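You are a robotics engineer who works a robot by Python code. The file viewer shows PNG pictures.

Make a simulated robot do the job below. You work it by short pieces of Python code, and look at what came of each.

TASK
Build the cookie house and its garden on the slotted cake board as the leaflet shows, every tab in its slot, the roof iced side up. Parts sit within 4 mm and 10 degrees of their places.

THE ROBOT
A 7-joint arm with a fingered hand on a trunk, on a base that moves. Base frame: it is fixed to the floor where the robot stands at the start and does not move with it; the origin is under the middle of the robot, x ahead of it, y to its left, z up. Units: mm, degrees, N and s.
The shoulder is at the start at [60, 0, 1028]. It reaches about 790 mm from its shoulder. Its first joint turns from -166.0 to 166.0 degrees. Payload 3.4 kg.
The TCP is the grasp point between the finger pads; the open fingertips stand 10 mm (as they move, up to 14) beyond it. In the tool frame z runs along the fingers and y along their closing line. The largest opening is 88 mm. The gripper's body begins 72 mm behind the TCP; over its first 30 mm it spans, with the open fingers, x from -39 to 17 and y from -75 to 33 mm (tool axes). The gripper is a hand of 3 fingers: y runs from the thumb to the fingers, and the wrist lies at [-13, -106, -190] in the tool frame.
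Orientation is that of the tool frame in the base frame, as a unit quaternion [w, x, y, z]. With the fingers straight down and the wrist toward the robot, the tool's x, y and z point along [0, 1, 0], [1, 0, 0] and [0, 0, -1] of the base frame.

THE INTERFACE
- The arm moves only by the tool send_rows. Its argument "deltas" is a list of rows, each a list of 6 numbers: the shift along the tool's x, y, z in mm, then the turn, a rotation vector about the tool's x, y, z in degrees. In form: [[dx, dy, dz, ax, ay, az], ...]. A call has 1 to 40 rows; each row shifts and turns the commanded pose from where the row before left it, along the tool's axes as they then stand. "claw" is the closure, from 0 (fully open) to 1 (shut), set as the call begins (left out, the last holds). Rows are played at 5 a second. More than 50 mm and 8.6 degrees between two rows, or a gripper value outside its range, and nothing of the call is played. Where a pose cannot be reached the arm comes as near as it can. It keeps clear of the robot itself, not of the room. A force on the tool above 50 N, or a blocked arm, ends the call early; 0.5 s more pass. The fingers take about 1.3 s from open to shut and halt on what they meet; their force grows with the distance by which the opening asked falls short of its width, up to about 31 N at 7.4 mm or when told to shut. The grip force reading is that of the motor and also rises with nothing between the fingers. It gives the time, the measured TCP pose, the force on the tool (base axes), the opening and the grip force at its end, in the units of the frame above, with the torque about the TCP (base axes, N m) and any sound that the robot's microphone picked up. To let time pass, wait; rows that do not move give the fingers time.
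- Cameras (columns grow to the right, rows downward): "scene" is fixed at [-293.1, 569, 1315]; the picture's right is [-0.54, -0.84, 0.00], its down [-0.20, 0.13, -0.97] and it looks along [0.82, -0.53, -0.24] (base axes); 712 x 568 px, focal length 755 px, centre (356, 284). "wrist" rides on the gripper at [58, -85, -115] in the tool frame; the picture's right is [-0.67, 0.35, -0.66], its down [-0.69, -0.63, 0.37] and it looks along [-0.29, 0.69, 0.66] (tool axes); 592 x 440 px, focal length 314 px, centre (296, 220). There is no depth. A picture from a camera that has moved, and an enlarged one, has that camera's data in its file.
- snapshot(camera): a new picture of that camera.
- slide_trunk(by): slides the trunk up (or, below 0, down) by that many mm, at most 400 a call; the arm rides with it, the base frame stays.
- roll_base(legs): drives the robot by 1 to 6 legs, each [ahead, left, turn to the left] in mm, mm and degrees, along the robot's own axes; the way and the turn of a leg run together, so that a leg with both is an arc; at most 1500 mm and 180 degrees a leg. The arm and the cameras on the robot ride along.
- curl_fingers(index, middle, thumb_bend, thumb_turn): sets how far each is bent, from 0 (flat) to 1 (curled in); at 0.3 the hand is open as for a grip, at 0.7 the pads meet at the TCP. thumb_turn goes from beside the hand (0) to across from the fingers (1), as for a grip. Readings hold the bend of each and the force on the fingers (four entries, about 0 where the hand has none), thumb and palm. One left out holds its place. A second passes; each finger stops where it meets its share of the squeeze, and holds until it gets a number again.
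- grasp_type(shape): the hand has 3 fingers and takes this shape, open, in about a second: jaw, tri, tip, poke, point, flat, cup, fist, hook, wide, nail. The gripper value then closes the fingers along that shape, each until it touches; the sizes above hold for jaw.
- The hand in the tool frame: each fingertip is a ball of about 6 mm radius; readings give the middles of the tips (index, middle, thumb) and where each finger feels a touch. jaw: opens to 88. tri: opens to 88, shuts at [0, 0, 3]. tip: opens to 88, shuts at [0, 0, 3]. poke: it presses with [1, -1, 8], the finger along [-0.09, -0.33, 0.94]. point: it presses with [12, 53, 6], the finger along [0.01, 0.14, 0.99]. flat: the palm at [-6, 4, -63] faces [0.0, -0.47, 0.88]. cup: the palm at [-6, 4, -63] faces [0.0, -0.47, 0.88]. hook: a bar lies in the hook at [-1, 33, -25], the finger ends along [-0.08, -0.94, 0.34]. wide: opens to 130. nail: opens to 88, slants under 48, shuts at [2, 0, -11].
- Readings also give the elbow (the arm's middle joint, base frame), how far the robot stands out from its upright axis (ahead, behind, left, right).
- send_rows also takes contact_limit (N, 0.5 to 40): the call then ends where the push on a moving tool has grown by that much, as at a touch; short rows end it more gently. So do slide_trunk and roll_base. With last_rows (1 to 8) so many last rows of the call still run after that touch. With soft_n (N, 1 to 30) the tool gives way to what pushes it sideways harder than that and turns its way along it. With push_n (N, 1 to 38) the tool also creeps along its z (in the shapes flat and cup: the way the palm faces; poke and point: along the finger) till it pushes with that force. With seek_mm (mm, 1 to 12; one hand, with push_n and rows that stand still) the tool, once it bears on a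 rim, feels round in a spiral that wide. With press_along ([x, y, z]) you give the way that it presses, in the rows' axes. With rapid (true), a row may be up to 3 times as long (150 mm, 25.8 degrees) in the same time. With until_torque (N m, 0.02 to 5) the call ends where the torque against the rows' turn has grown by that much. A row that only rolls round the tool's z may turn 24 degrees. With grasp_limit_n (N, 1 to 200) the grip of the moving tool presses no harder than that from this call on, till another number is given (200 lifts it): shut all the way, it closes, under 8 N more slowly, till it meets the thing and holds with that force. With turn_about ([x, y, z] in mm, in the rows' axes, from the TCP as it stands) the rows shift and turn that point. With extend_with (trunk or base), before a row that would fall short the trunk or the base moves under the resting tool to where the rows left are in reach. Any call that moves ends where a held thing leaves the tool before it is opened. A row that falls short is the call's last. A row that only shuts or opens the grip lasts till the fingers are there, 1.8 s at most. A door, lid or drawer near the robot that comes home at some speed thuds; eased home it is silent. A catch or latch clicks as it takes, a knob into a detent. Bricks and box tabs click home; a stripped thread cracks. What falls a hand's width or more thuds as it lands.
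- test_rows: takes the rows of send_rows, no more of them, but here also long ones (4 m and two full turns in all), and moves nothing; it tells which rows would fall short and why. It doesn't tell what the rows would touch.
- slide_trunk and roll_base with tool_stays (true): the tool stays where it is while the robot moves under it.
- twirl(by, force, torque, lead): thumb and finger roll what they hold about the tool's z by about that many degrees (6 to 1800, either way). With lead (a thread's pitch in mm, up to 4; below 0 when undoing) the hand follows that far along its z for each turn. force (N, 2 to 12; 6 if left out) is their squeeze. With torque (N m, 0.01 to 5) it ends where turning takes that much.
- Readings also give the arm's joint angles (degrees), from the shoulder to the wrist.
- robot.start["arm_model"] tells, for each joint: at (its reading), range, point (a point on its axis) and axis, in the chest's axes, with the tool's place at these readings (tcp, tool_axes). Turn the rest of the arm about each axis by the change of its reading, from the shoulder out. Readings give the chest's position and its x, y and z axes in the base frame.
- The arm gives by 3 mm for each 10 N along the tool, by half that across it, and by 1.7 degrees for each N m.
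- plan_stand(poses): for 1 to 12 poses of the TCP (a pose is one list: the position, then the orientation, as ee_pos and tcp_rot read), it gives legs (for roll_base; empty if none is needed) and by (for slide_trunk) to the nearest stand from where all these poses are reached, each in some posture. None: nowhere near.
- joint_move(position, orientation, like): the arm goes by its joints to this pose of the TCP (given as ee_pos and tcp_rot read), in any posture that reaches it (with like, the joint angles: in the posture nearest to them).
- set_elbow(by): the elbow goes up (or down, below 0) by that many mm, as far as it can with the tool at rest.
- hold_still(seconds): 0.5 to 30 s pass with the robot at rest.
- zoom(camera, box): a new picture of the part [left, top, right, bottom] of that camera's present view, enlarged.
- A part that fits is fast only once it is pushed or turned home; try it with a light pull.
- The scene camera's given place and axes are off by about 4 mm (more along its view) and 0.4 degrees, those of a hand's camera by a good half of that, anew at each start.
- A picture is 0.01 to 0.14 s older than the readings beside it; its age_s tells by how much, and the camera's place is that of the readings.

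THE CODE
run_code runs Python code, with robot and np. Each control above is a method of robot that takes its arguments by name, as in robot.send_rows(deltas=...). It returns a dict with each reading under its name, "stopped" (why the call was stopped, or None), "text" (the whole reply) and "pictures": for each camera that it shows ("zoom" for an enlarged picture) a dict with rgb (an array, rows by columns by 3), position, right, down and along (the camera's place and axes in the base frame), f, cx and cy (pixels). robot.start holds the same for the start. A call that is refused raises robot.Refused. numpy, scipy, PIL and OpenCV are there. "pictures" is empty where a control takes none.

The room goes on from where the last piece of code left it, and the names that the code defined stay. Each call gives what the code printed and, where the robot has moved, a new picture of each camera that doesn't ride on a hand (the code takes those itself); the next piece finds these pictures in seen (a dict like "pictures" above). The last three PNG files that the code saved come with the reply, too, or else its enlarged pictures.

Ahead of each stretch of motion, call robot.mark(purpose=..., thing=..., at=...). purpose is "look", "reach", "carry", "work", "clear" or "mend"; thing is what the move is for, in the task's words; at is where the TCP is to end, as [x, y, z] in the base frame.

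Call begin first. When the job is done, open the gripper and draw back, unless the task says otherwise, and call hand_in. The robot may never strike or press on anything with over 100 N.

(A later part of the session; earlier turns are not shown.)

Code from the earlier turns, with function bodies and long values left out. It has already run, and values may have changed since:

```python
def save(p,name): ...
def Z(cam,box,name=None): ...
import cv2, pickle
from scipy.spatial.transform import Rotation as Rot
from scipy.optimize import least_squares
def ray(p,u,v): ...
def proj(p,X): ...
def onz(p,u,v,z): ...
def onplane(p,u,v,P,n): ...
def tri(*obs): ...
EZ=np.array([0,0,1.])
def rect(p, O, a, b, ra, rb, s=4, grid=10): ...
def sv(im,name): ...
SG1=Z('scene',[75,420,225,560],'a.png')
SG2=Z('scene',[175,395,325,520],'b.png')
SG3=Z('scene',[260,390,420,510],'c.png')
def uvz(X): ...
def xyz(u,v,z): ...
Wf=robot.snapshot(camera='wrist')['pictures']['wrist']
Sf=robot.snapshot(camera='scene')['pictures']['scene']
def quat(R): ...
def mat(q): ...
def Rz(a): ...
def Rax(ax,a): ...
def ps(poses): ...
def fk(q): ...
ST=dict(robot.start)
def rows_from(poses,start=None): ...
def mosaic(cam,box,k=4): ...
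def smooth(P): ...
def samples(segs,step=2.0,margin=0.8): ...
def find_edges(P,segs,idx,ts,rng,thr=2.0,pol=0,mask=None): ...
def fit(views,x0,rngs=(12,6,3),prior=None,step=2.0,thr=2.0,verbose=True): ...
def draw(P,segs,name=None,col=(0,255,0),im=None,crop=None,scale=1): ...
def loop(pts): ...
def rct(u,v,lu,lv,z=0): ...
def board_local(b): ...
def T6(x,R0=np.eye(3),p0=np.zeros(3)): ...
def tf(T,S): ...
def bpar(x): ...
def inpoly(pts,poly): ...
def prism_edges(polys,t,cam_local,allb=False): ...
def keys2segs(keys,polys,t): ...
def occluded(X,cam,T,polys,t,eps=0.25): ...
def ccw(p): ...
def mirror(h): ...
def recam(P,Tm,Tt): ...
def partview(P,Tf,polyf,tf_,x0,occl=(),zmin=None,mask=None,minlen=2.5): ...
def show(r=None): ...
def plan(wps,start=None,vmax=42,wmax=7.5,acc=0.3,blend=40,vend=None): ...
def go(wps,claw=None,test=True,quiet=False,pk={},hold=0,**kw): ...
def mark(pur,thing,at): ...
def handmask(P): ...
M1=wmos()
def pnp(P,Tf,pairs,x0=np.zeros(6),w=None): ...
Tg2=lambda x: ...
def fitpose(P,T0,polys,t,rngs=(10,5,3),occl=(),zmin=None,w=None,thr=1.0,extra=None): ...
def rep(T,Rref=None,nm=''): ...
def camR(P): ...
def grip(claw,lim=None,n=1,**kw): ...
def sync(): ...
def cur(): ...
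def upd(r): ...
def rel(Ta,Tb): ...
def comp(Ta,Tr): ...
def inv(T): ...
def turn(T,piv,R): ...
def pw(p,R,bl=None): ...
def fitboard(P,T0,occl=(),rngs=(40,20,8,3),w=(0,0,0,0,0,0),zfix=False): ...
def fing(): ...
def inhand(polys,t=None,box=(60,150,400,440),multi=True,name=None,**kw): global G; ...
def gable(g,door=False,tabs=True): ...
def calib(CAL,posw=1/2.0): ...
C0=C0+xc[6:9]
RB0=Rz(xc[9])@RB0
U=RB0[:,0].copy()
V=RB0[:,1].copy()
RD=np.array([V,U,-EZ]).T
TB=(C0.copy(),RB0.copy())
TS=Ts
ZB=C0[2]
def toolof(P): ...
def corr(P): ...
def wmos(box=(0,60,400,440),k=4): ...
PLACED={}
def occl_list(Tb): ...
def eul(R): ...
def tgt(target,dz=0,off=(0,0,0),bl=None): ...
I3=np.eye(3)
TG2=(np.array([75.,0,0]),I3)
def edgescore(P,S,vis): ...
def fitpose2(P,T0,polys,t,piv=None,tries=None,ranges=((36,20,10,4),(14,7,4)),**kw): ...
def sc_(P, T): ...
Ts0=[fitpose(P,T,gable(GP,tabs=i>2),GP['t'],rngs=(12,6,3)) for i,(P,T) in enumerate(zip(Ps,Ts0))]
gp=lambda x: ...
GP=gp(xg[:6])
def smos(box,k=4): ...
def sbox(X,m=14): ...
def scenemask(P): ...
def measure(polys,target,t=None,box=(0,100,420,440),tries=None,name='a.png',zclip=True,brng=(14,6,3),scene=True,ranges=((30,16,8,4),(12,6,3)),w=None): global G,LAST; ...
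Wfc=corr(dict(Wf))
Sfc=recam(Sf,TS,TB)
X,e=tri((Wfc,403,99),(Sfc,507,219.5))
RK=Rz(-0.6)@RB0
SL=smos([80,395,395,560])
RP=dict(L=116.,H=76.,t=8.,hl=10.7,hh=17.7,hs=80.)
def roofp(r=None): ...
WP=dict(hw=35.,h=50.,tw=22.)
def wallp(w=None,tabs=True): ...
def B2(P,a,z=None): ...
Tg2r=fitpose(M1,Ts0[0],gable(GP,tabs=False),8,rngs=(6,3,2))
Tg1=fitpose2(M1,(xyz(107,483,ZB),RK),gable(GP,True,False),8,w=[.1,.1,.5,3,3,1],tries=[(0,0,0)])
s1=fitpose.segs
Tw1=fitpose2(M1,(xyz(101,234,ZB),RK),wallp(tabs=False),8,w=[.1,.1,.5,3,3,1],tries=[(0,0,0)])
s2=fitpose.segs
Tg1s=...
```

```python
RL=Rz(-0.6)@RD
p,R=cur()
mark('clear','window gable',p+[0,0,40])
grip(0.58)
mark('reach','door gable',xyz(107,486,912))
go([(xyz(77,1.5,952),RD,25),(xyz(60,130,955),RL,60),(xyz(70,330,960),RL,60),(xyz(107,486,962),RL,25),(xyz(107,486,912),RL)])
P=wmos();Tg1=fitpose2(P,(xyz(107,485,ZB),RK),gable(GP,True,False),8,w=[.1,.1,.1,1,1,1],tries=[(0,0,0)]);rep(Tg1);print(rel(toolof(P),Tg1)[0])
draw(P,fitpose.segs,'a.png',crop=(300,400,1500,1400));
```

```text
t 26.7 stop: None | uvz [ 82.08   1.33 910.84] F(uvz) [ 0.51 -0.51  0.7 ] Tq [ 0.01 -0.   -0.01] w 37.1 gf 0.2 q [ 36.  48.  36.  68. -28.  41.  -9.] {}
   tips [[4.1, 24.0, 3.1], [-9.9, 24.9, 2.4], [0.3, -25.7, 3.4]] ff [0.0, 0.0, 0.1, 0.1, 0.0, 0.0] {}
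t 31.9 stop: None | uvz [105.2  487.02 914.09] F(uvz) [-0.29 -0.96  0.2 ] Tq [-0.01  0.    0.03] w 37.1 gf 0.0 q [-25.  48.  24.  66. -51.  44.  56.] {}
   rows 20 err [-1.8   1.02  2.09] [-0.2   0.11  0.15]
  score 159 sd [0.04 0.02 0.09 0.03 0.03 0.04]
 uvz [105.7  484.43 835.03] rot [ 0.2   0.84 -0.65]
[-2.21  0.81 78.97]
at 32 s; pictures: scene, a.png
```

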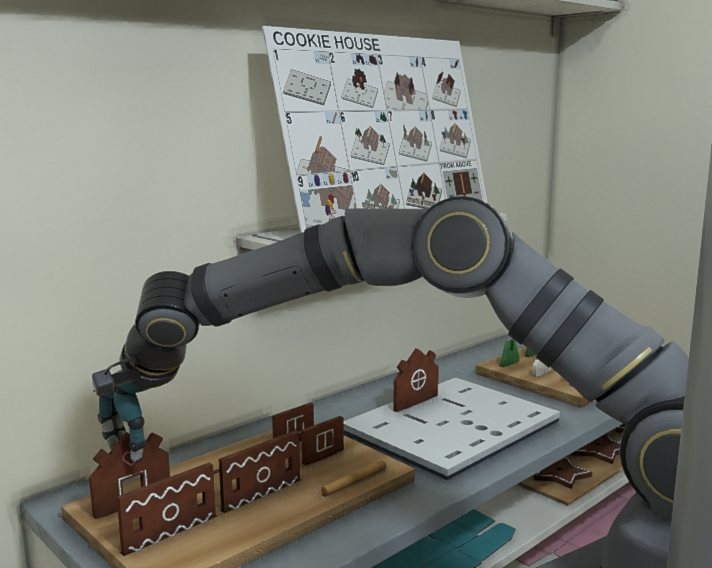

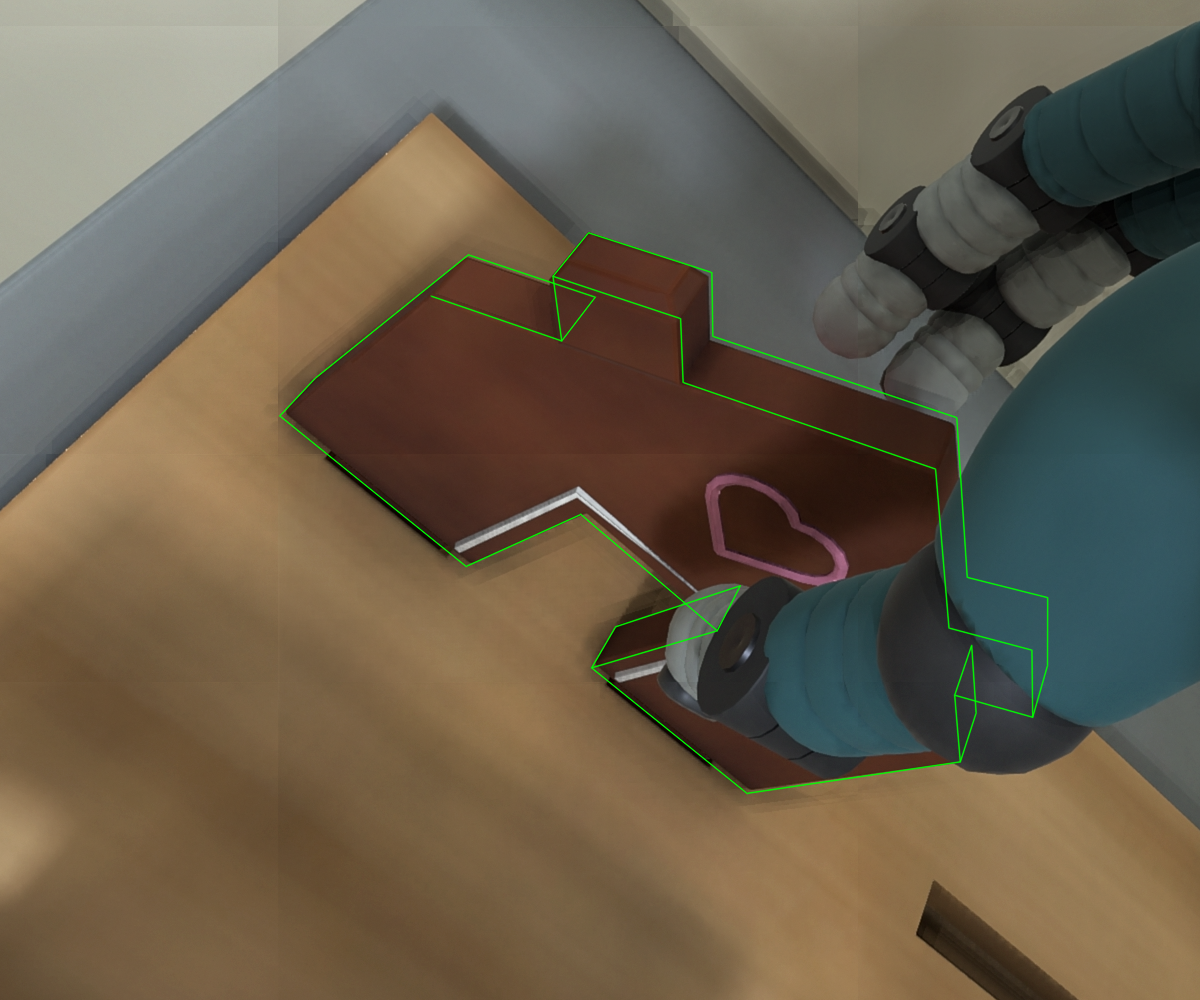

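```python
x0=np.r_[np.zeros(6),GP['dw'],GP['dh']]
v=partview(P,lambda x:T6(x,Tg1[1],Tg1[0]),lambda x:gable(dict(GP,dw=x[6],dh=x[7]),True,False),lambda x:8.,x0,mask=P['mask'])
x=fit([v],x0,(12,8,4,2),thr=1.0,step=1.5,prior=lambda x:(x-x0)*np.array([.1,.1,.1,5,5,1,.1,.1]));print(x)
Tg1=T6(x,Tg1[1],Tg1[0]);rep(Tg1);GP.update(dw=x[6],dh=x[7])
G=rel(toolof(P),Tg1);print(G[0])
r=upd(robot.send_rows(deltas=[[0,1.,1.],[0,1.,1.]] and [[0,1.,1.,0,0,0],[0,0.5,1.,0,0,0],[0.]*6],claw=1.0,grasp_limit_n=5));show();fing()
G=(G[0]-[0,1.5,2],G[1])
```

```text
fit n,med|r|,inl: [(139, 0.18, 129)]
[-0.21  0.01 -1.27 -0.    0.51  0.01 13.39 37.66]
 uvz [105.49 484.48 833.76] rot [ 0.29  1.34 -0.64]
[-2.15  0.61 80.23]
t 33.0 stop: None | uvz [106.38 485.69 911.71] F(uvz) [ 0.8   0.45 -0.1 ] Tq [ 0.04  0.01 -0.01] w 11.8 gf 0.1 q [-25.  48.  24.  65. -51.  44.  56.] {}
   tips [[4.4, 10.3, 3.6], [-9.5, 9.9, 3.0], [0.4, -13.8, 3.0]] ff [0.1, 0.0, 0.1, 0.0, 0.0, 0.0] touch None bend [0.66, 0.66, 0.63, 1.0] w 11.8 gf 0.1
at 33 s; pictures: scene
```

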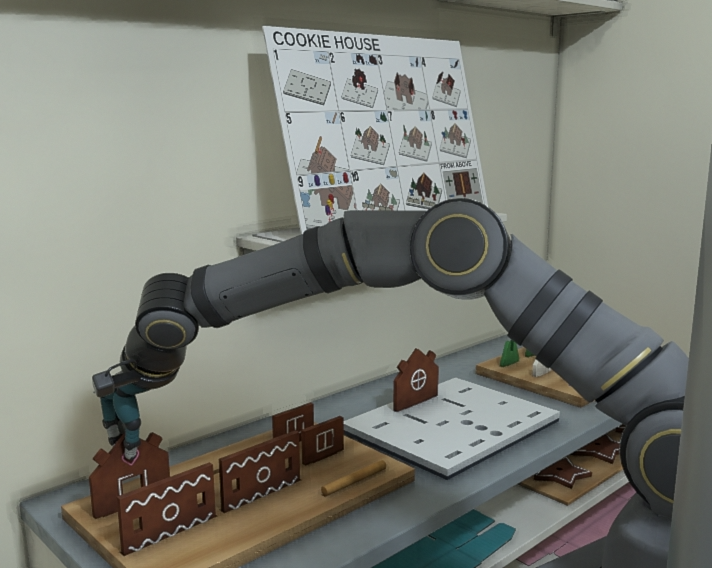

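```python
upd(robot.hold_still(seconds=0.8));fing()
assert ST['grasp_force']>2.5
p,R=cur()
mark('carry','door gable',xyz(-5,0,912))
go([(p+[0,0,20],R)],pk=dict(vmax=9));fing()
P=wmos();Tt=toolof(P);T=fitpose2(P,comp(Tt,G),gable(GP,True),8,piv=Tt[0]+Tt[1]@[0,-3,3]);rep(T);G=rel(Tt,T);print(G[0])
draw(P,fitpose.segs,'a.png',crop=(300,400,1500,1400));
```

```text
tips [[5.0, 3.6, 4.0], [-8.3, 5.8, 3.0], [0.1, -12.1, 2.4]] ff [5.4, 0.6, 0.0, 0.1, 5.9, 0.1] touch [[5.4, -0.7, 4.0], [-8.7, 1.1, 3.3], [-1.2, -7.9, 1.8]] bend [0.67, 0.7, 0.66, 1.0] w 1.8 gf 4.9
t 35.3 stop: None | uvz [107.05 486.07 930.72] F(uvz) [0.02 0.61 0.1 ] Tq [ 0.    0.02 -0.01] w 1.8 gf 4.8 q [-25.  47.  25.  64. -50.  46.  53.] {}
   rows 4 err [ 0.6   0.3  -1.09] [-0.   -0.06 -0.01]
   tips [[3.4, 4.1, 3.9], [-8.3, 5.8, 3.0], [0.1, -12.1, 2.4]] ff [4.8, 0.9, 0.0, 0.0, 5.7, 0.1] touch [[3.7, 0.2, 4.2], [-10.4, 1.0, 2.9], [-0.3, -6.9, 3.6]] bend [0.67, 0.7, 0.66, 1.0] w 1.8 gf 4.8
  score 225 sd [0.03 0.02 0.06 0.03 0.03 0.03]
 uvz [104.51 481.07 854.45] rot [-0.99  1.15  3.59]
[-3.32 -2.59 76.11]
at 35 s; pictures: scene, a.png
```

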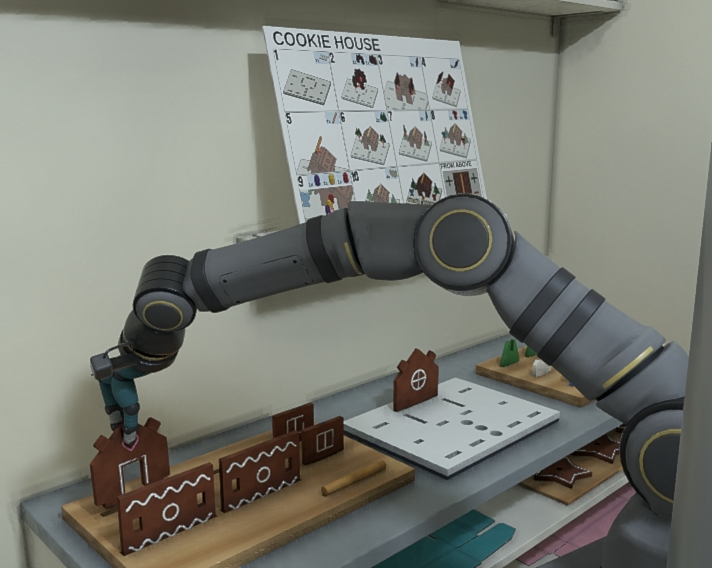

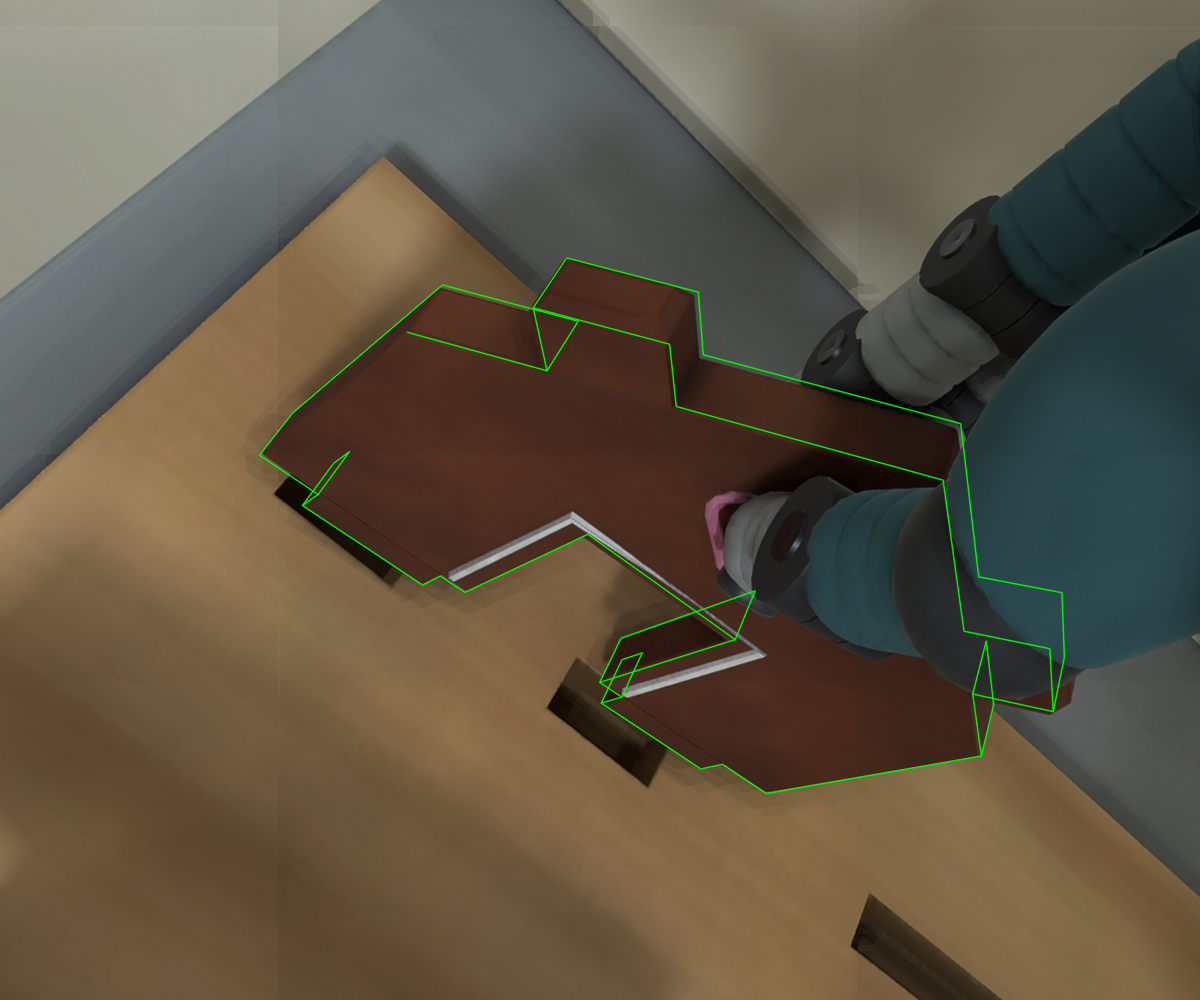

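```python
TG1=(np.array([-5.,0,0]),I3)
go([pw(xyz(70,400,900),RB0,60),pw(xyz(52,230,906),RB0,80),pw(xyz(-5,40,890),RB0,40),pw(xyz(-5,0,ZB+13),RB0)]);fing()
m=measure(gable(GP,True),TG1,tries=[(0,0,0),(0,0,5),(0,0,-5)])
```

```text
t 39.3 stop: None | uvz [ -4.78   2.37 922.51] F(uvz) [ 0.08 -0.12 -0.2 ] Tq [ 0.01 -0.01  0.  ] w 1.7 gf 5.0 q [ 61.  32.  46.  99.  -5.  25. -29.] {}
   rows 16 err [-1.14  0.11 -2.22] [ 0.37  0.31 -0.07]
   tips [[5.9, 4.8, 3.8], [-8.3, 5.8, 3.0], [0.1, -12.1, 2.4]] ff [5.3, 0.8, 0.0, 0.0, 6.1, 0.0] touch [[3.3, -1.1, 3.8], [-9.7, 1.6, 2.6], [0.8, -7.0, 3.3]] bend [0.67, 0.7, 0.66, 1.0] w 1.7 gf 5.0
  score 237 sd [0.04 0.02 0.07 0.02 0.03 0.03]
  fit n,med|r|,inl: [(296, 0.2, 265)]
  wrist only: part-target [-1.45 -0.15  9.84] rot [ 1.13 -0.06  1.3 ]
  fit n,med|r|,inl: [(238, 0.35, 205), (234, 0.5, 175)]
  board off [0.83 0.9  0.4 ] [ 0.06 -0.04 -0.11]  G [-1.8  -2.35 76.58]
  part-target [-1.54 -0.12 10.05] rot [ 1.12 -0.06  1.37]
at 39 s; pictures: scene, a.png
```

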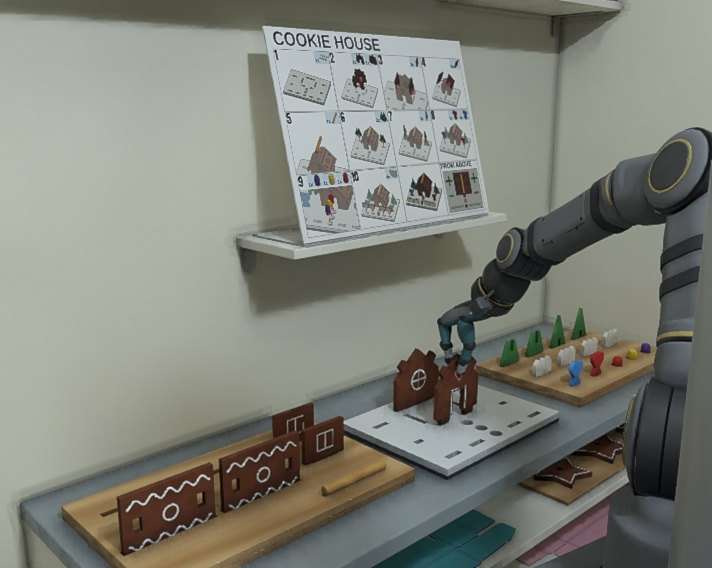

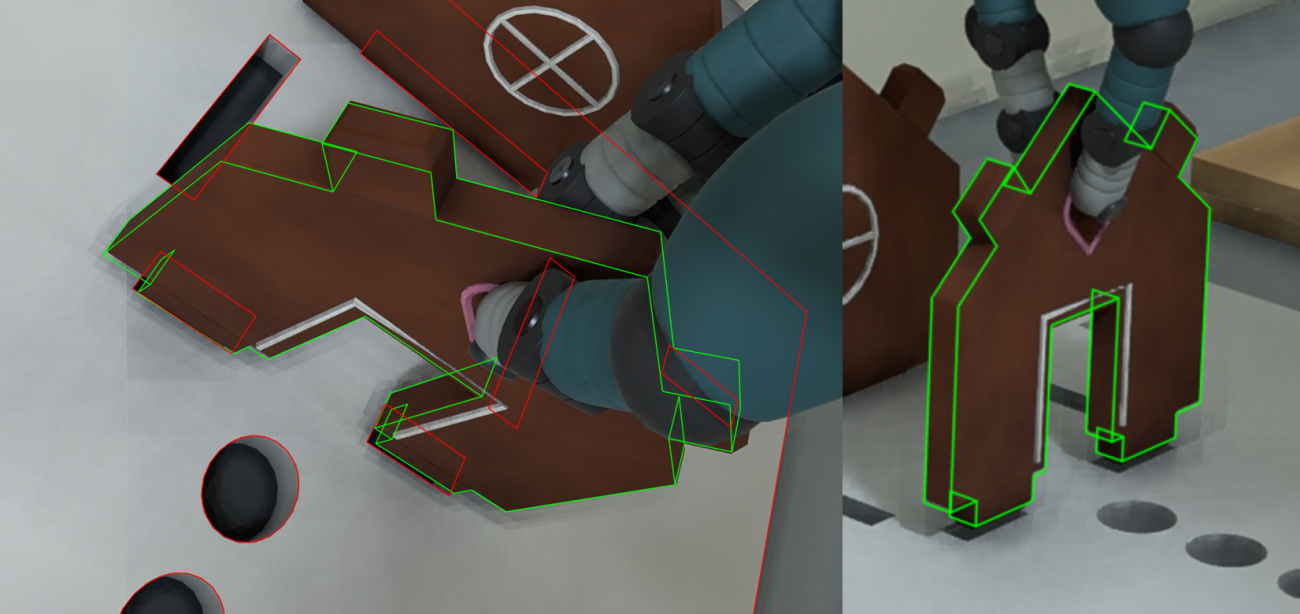

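```python
go([tgt(TG1,10,bl=1),tgt(TG1,-2.0)],pk=dict(vmax=3,wmax=2),contact_limit=3.0);fing()
m=measure(gable(GP,True),TG1)
```

```text
t 40.9 stop: None | uvz [ -1.95   3.87 911.71] F(uvz) [-0.16 -0.78  1.3 ] Tq [ 0.01 -0.    0.03] w 1.7 gf 5.0 q [ 58.  32.  43. 100.  -6.  22. -26.] {}
   rows 7 err [ 1.17 -0.09  1.27] [ 0.01 -0.49 -0.01]
   tips [[5.9, 4.8, 3.8], [-8.9, 7.0, 2.6], [0.1, -12.1, 2.4]] ff [5.2, 0.9, 0.0, 0.0, 6.1, 0.0] touch [[3.7, 0.2, 3.7], [-10.0, 1.9, 3.2], [0.9, -6.8, 2.9]] bend [0.67, 0.7, 0.66, 1.0] w 1.7 gf 5.0
  score 161 sd [0.08 0.03 0.07 0.03 0.06 0.04]
  fit n,med|r|,inl: [(280, 0.22, 236)]
  wrist only: part-target [ 0.95  0.41 -0.29] rot [-0.35  0.44 -0.28]
  fit n,med|r|,inl: [(166, 0.5, 135), (178, 0.56, 139)]
  board off [0.31 1.   0.99] [ 0.04 -0.12  0.02]  G [-2.11 -3.48 76.1 ]
  part-target [ 0.66  0.52 -0.26] rot [-0.26  0.61 -0.12]
at 41 s; pictures: scene, a.png
```

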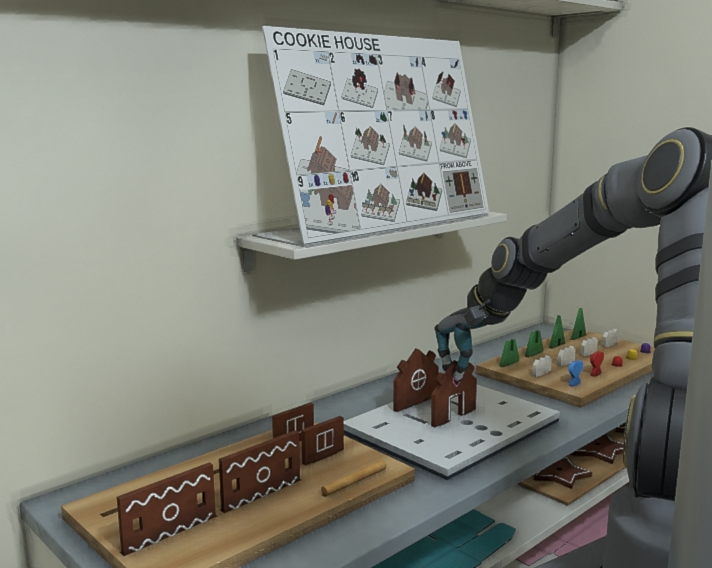

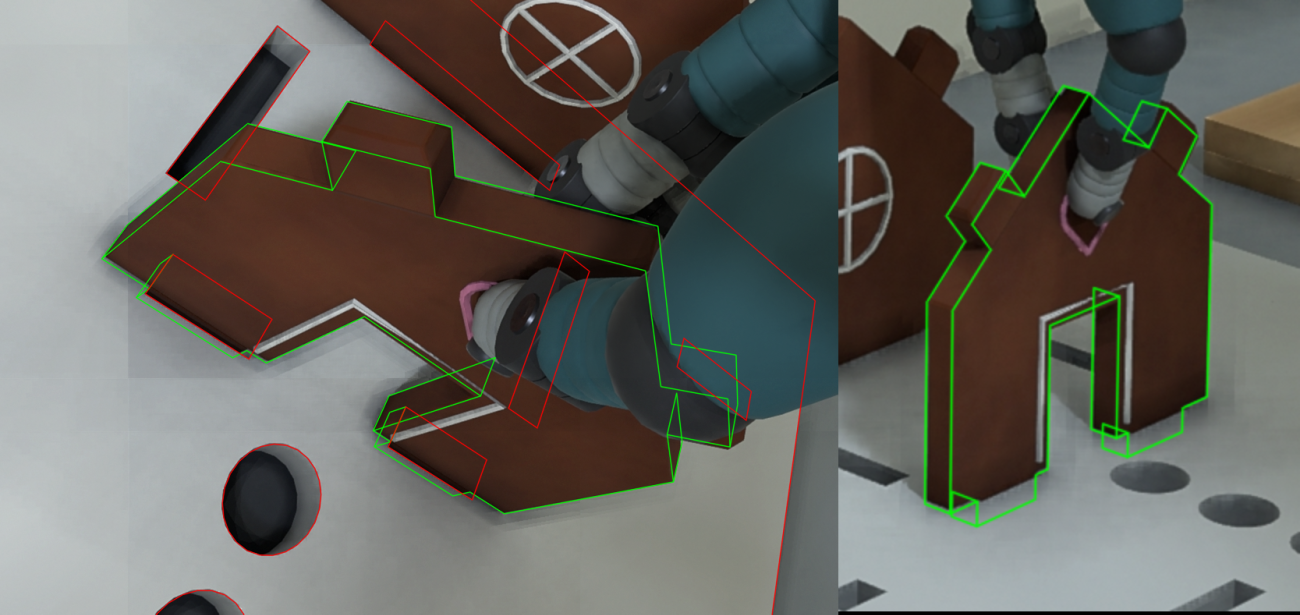

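```python
PLACED['g1']=(TG1,gable(GP,True),8.)
Lf=mosaic('scene',[280,50,490,240],6)
im=Lf['rgb'].astype(float)
def gam(im,g=0.55): return (255*(np.clip(im,0,255)/255)**g).astype(np.uint8)
c=lambda l,t,r,b,s:cv2.resize(gam(im[(t-50)*6:(b-50)*6,(l-280)*6:(r-280)*6]),None,fx=s,fy=s,interpolation=cv2.INTER_CUBIC)
sv(c(383,56,430,112,2.6),'a.png');sv(c(428,56,468,112,2.6),'b.png');sv(c(400,165,490,218,2.2),'c.png')
```

```text
at 41 s; pictures: a.png, b.png, c.png
```

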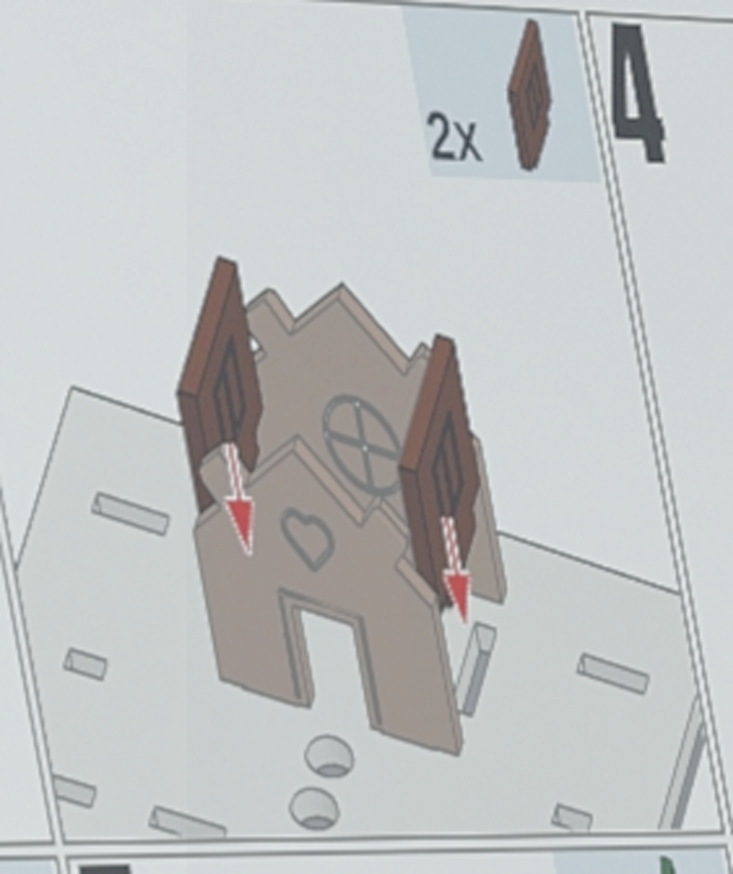

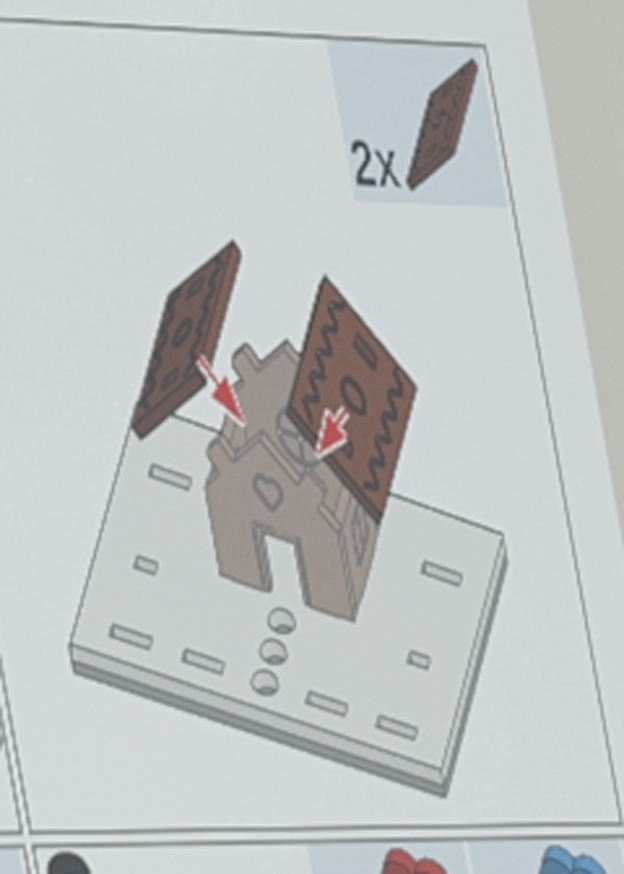

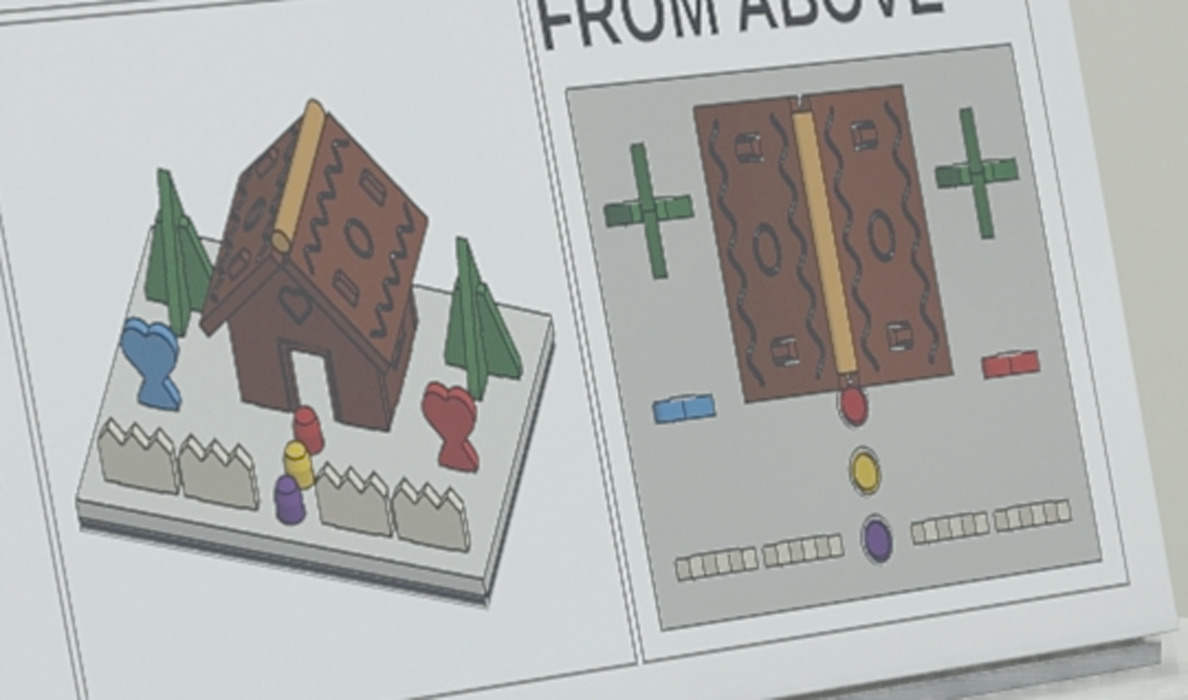

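```python
dC=0.7*U+0.9*V+0.4*EZ; TSo=TS; C0=C0+dC; ZB=C0[2]; TB=(C0.copy(),RB0.copy())
def blendT(A,Bt,a): return A[0]+a*(Bt[0]-A[0]),Rot.from_rotvec(a*Rot.from_matrix(Bt[1]@A[1].T).as_rotvec()).as_matrix()@A[1]
def shelf_clear(poses):
    d=1e9
    for p,R in poses:
        for loc,rad in(((-13,-106,-190),53),((-13,-64,-134),45),((-10,-25,-90),45),((58,-85,-115),30)):
            w=uvz(p+R@np.array(loc,float));lo=np.array([75,-250,1100]);hi=np.array([210,250,1400])
            d=min(d,np.linalg.norm(w-np.clip(w,lo,hi))-rad)
    return d
def go(wps,claw=None,test=True,quiet=False,pk={},hold=0,**kw):
    poses=plan(wps,**pk);rows=rows_from(poses)+[[0.]*6]*hold
    d=shelf_clear(poses)
    if d<2: raise RuntimeError('shelf %.1f'%d)
    if test and len(rows)<=40:
        t=robot.test_rows(deltas=rows)['text']
        if 'every row is in reach' not in t: print(t); raise RuntimeError('not in reach')
    if claw is not None: kw['claw']=float(claw)
    while rows:
        r=upd(robot.send_rows(deltas=rows[:40],**kw));rows=rows[40:]
        if r['stopped']:break
    p,R=cur();ST['prior']=None
    if not quiet:
        show();print('   rows',len(poses),'err',RB0.T@(p-poses[-1][0]),np.degrees(Rot.from_matrix(R@poses[-1][1].T).as_rotvec())@RB0,'shelf %.0f'%d)
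    if not r['stopped']: ST['prior']=poses[-1];ST['est']=blendT(poses[-1],(p,R),0.4)
    return r
def still(f,*a,**k):
    e=cur();r=upd(f(*a,**k));ST['est']=blendT(e,cur(),0.15);ST['prior']=None;return r
def grip(claw,lim=None,n=1,**kw):
    if lim: kw['grasp_limit_n']=lim
    r=still(robot.send_rows,deltas=[[0.]*6]*n,claw=claw,**kw);show();fing();return r
_measure=measure
def measure(*a,**k):
    m=_measure(*a,**k);Tv=comp(TB,rel(m['Tb'],m['Tt']));pr=ST.get('prior')
    if pr is not None: print('  true-cmd',RB0.T@(Tv[0]-pr[0]))
    ST['est']=Tv if pr is None else blendT(pr,Tv,0.55);return m
def tgt(target,dz=0,off=(0,0,0),bl=None,rot=None):
    R=target[1] if rot is None else rot@target[1]
    T=comp(comp(TB,(target[0]+np.array(off)+[0,0,dz],R)),inv(G))
    return (T[0],T[1]) if bl is None else (T[0],T[1],bl)
RWl=Rax(U,5)@RL
p,R=cur()
mark('clear','door gable',p+[0,0,40])
grip(0.6)
mark('reach','side wall',xyz(103,233,876))
go([(xyz(-4,3,952),RD,25),(xyz(20,110,950),RL,60),(xyz(101,232,925),RWl,25),(xyz(102.5,232,876.5),RWl)])
P=wmos();Tw=fitpose2(P,(xyz(102,232,ZB),RK),wallp(tabs=False),8,w=[.1,.1,.1,2,2,1],tries=[(0,0,0)]);rep(Tw);print(rel(toolof(P),Tw)[0])
draw(P,fitpose.segs,'a.png',crop=(300,400,1500,1400));
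```

```text
t 42.5 stop: None | uvz [ -2.64   3.06 911.5 ] F(uvz) [0.49 0.41 0.3 ] Tq [-0.01  0.01 -0.01] w 34.3 gf 0.1 q [ 58.  32.  43. 100.  -6.  21. -26.] {}
   tips [[5.4, 23.3, 2.4], [-9.6, 23.0, 2.7], [0.1, -23.9, 3.6]] ff [0.0, 0.1, 0.0, 0.0, 0.2, 0.0] touch None bend [0.54, 0.54, 0.55, 1.0] w 34.3 gf 0.1
t 46.0 stop: None | uvz [101.4  231.1  872.99] F(uvz) [-0.76 -0.26 -0.6 ] Tq [-0.01  0.01  0.  ] w 34.4 gf 0.0 q [ 12.  39.  25.  90. -23.  19.  14.] {}
   rows 14 err [-1.1  -0.9  -3.51] [-0.19  0.44  0.07] shelf 18
  score 83 sd [0.3  0.03 0.61 0.06 0.19 0.13]
 uvz [ 96.22 232.92 841.09] rot [-0.02 -0.05 -0.74]
[ 0.2  -4.55 31.46]
at 46 s; pictures: scene, a.png
```

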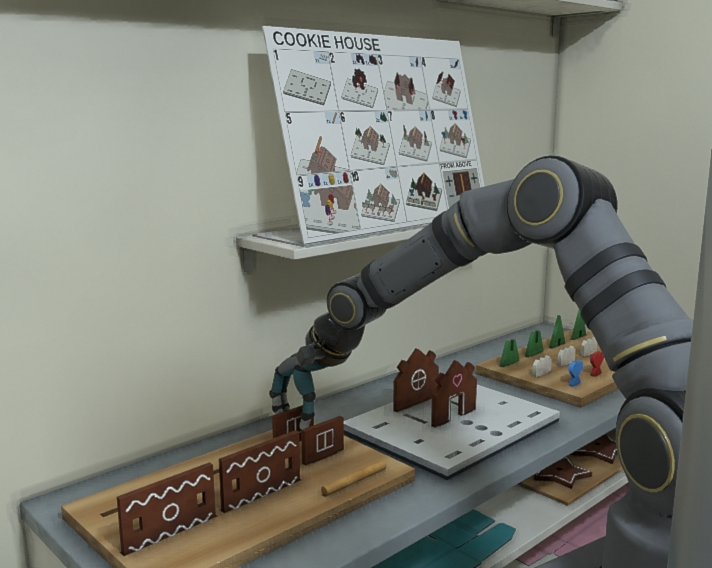

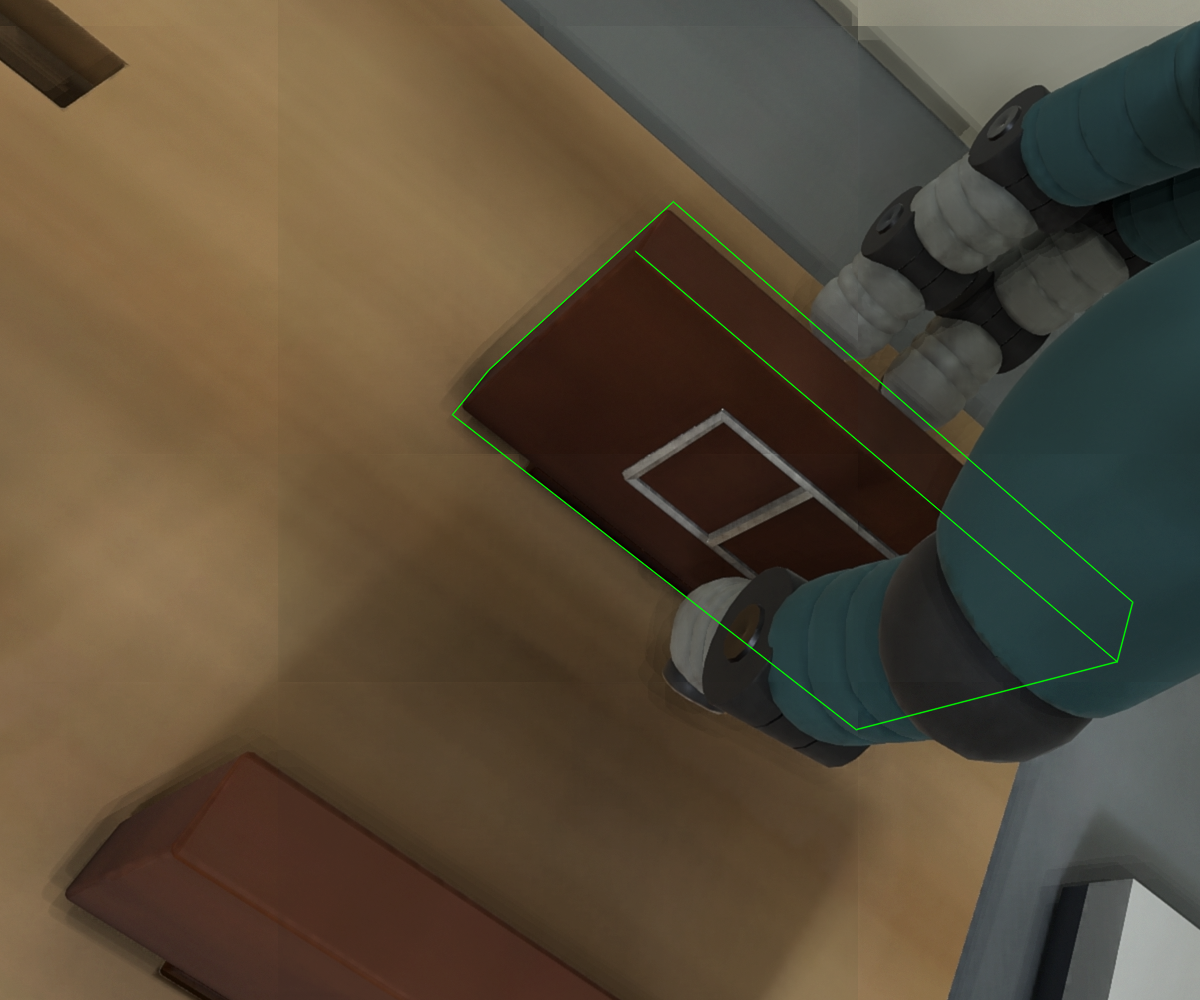

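```python
SL=smos([255,395,365,480],6);SL['mask']=scenemask(SL);Pw1=P
x0=np.r_[np.zeros(6),34.7,49.5]
Tw2=(xyz(39.5,233,ZB),RK)
v=partview(SL,lambda x:T6(x,Tw2[1],Tw2[0]),lambda x:wallp(dict(WP,hw=x[6],h=x[7]),False),lambda x:8.,x0)
x=fit([v],x0,(14,8,4,2),thr=1.0,step=1.5,prior=lambda x:(x-x0)*np.array([.1,.1,10,5,5,1,.1,.1]));print(x)
Tw2=T6(x,Tw2[1],Tw2[0]);rep(Tw2);draw(SL,v['segs'](x),'a.png',scale=1.5)
WP.update(hw=x[6],h=x[7])
Tw1=fitpose2(M1,(xyz(103,233,ZB-.5),RK),wallp(tabs=False),8,w=[.1,.1,.1,5,5,1],tries=[(0,0,0)]);rep(Tw1)
Tw=fitpose2(P,(xyz(102,233,ZB-.5),RK),wallp(tabs=False),8,w=[.1,.1,3,5,5,1],tries=[(0,0,0)],ranges=((14,7,4),(8,4)));rep(Tw);print(rel(toolof(P),Tw)[0])
draw(P,fitpose.segs,'b.png',crop=(300,400,1500,1400));
```

```text
fit n,med|r|,inl: [(186, 0.21, 159)]
[-3.64  0.62 -0.   -0.1  -0.02 -0.58 34.35 50.4 ]
 uvz [ 36.05 234.32 835.94] rot [-0.1  -0.   -1.18]
  score 182 sd [0.17 0.25 0.31 0.09 0.06 0.05]
 uvz [100.59 236.18 836.09] rot [ 0.81  0.69 -0.36]
  score 69 sd [0.11 0.03 0.2  0.06 0.07 0.1 ]
 uvz [100.72 232.95 835.49] rot [ 0.03 -0.15 -0.6 ]
[-0.19  0.01 37.01]
at 46 s; pictures: a.png, b.png
```

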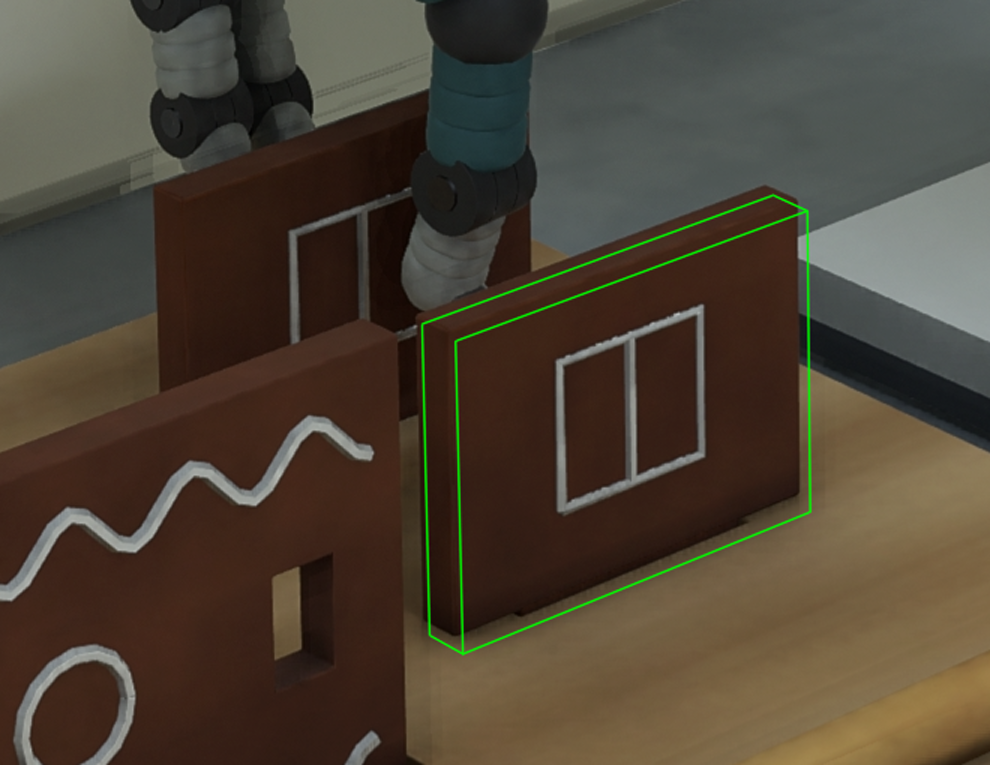

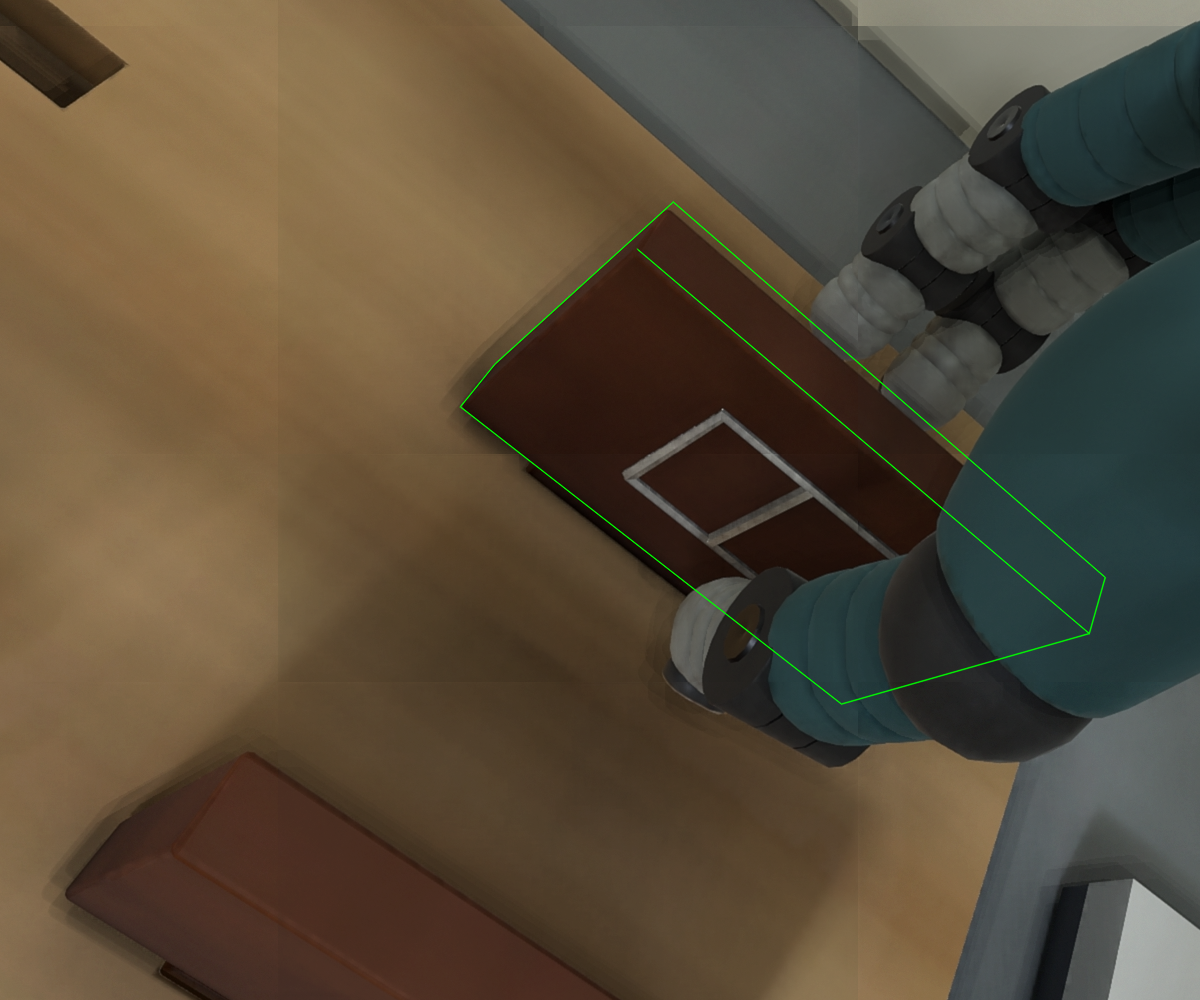

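```python
pairs=[((4,1,1),(417,317)),((4,-1,1),(766,186)),((-4,-1,1),(799,199)),((-4,-1,0),(799,494)),((-4,1,0),(456,636)),((4,1,0),(423,621))]
def f(x):
    T=(xyz(x[0],x[1],ZB),Rz(x[2])@RB0)
    return np.concatenate([proj(SL,tf(T,np.array([a[0],a[1]*x[3],a[2]*x[4]])))-np.array(b)/1.5 for a,b in pairs])
s=least_squares(f,[39,233,-.6,35,50]);print(s.x,abs(s.fun).max())
T0=(xyz(s.x[0],s.x[1],ZB),Rz(s.x[2])@RB0);x0=np.r_[np.zeros(6),s.x[3],s.x[4]]
v=partview(SL,lambda x:T6(x,T0[1],T0[0]),lambda x:wallp(dict(WP,hw=x[6],h=x[7]),False),lambda x:8.,x0)
x=fit([v],x0,(3,2),thr=1.5,step=1.5,prior=lambda x:(x-x0)*np.array([.1,.1,10,5,5,1,.1,.1]));print(x)
Tw2=T6(x,T0[1],T0[0]);rep(Tw2);draw(SL,v['segs'](x),'a.png',scale=1.5)
WP.update(hw=x[6],h=x[7])
Tw1=fitpose(M1,(xyz(102,234,ZB-.5),RK),wallp(tabs=False),8,w=[.1,.1,.1,5,5,1],rngs=(20,10,4,2),thr=3);rep(Tw1)
Tw=fitpose(P,(xyz(101,233,ZB-.5),RK),wallp(tabs=False),8,w=[.1,.1,.1,5,5,1],rngs=(20,10,4,2),thr=3);rep(Tw);print(rel(toolof(P),Tw)[0])
draw(P,fitpose.segs,'b.png',crop=(300,400,1500,1400));
```

```text
[ 37.77 232.72  -0.52  34.83  49.28] 1.342464085893198
  fit n,med|r|,inl: [(177, 0.22, 158)]
[-0.03  0.12 -0.   -0.05 -0.01 -0.44 34.54 49.39]
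 uvz [ 37.77 232.84 835.94] rot [-0.05  0.   -0.96]
  fit n,med|r|,inl: [(99, 0.07, 97)]
 uvz [103.04 231.24 833.32] rot [-0.06 -0.02 -0.86]
  fit n,med|r|,inl: [(80, 0.08, 77)]
 uvz [ 97.28 233.22 838.99] rot [-0.02  0.02 -0.84]
[ 0.34 -3.47 33.58]
at 46 s; pictures: a.png, b.png
```

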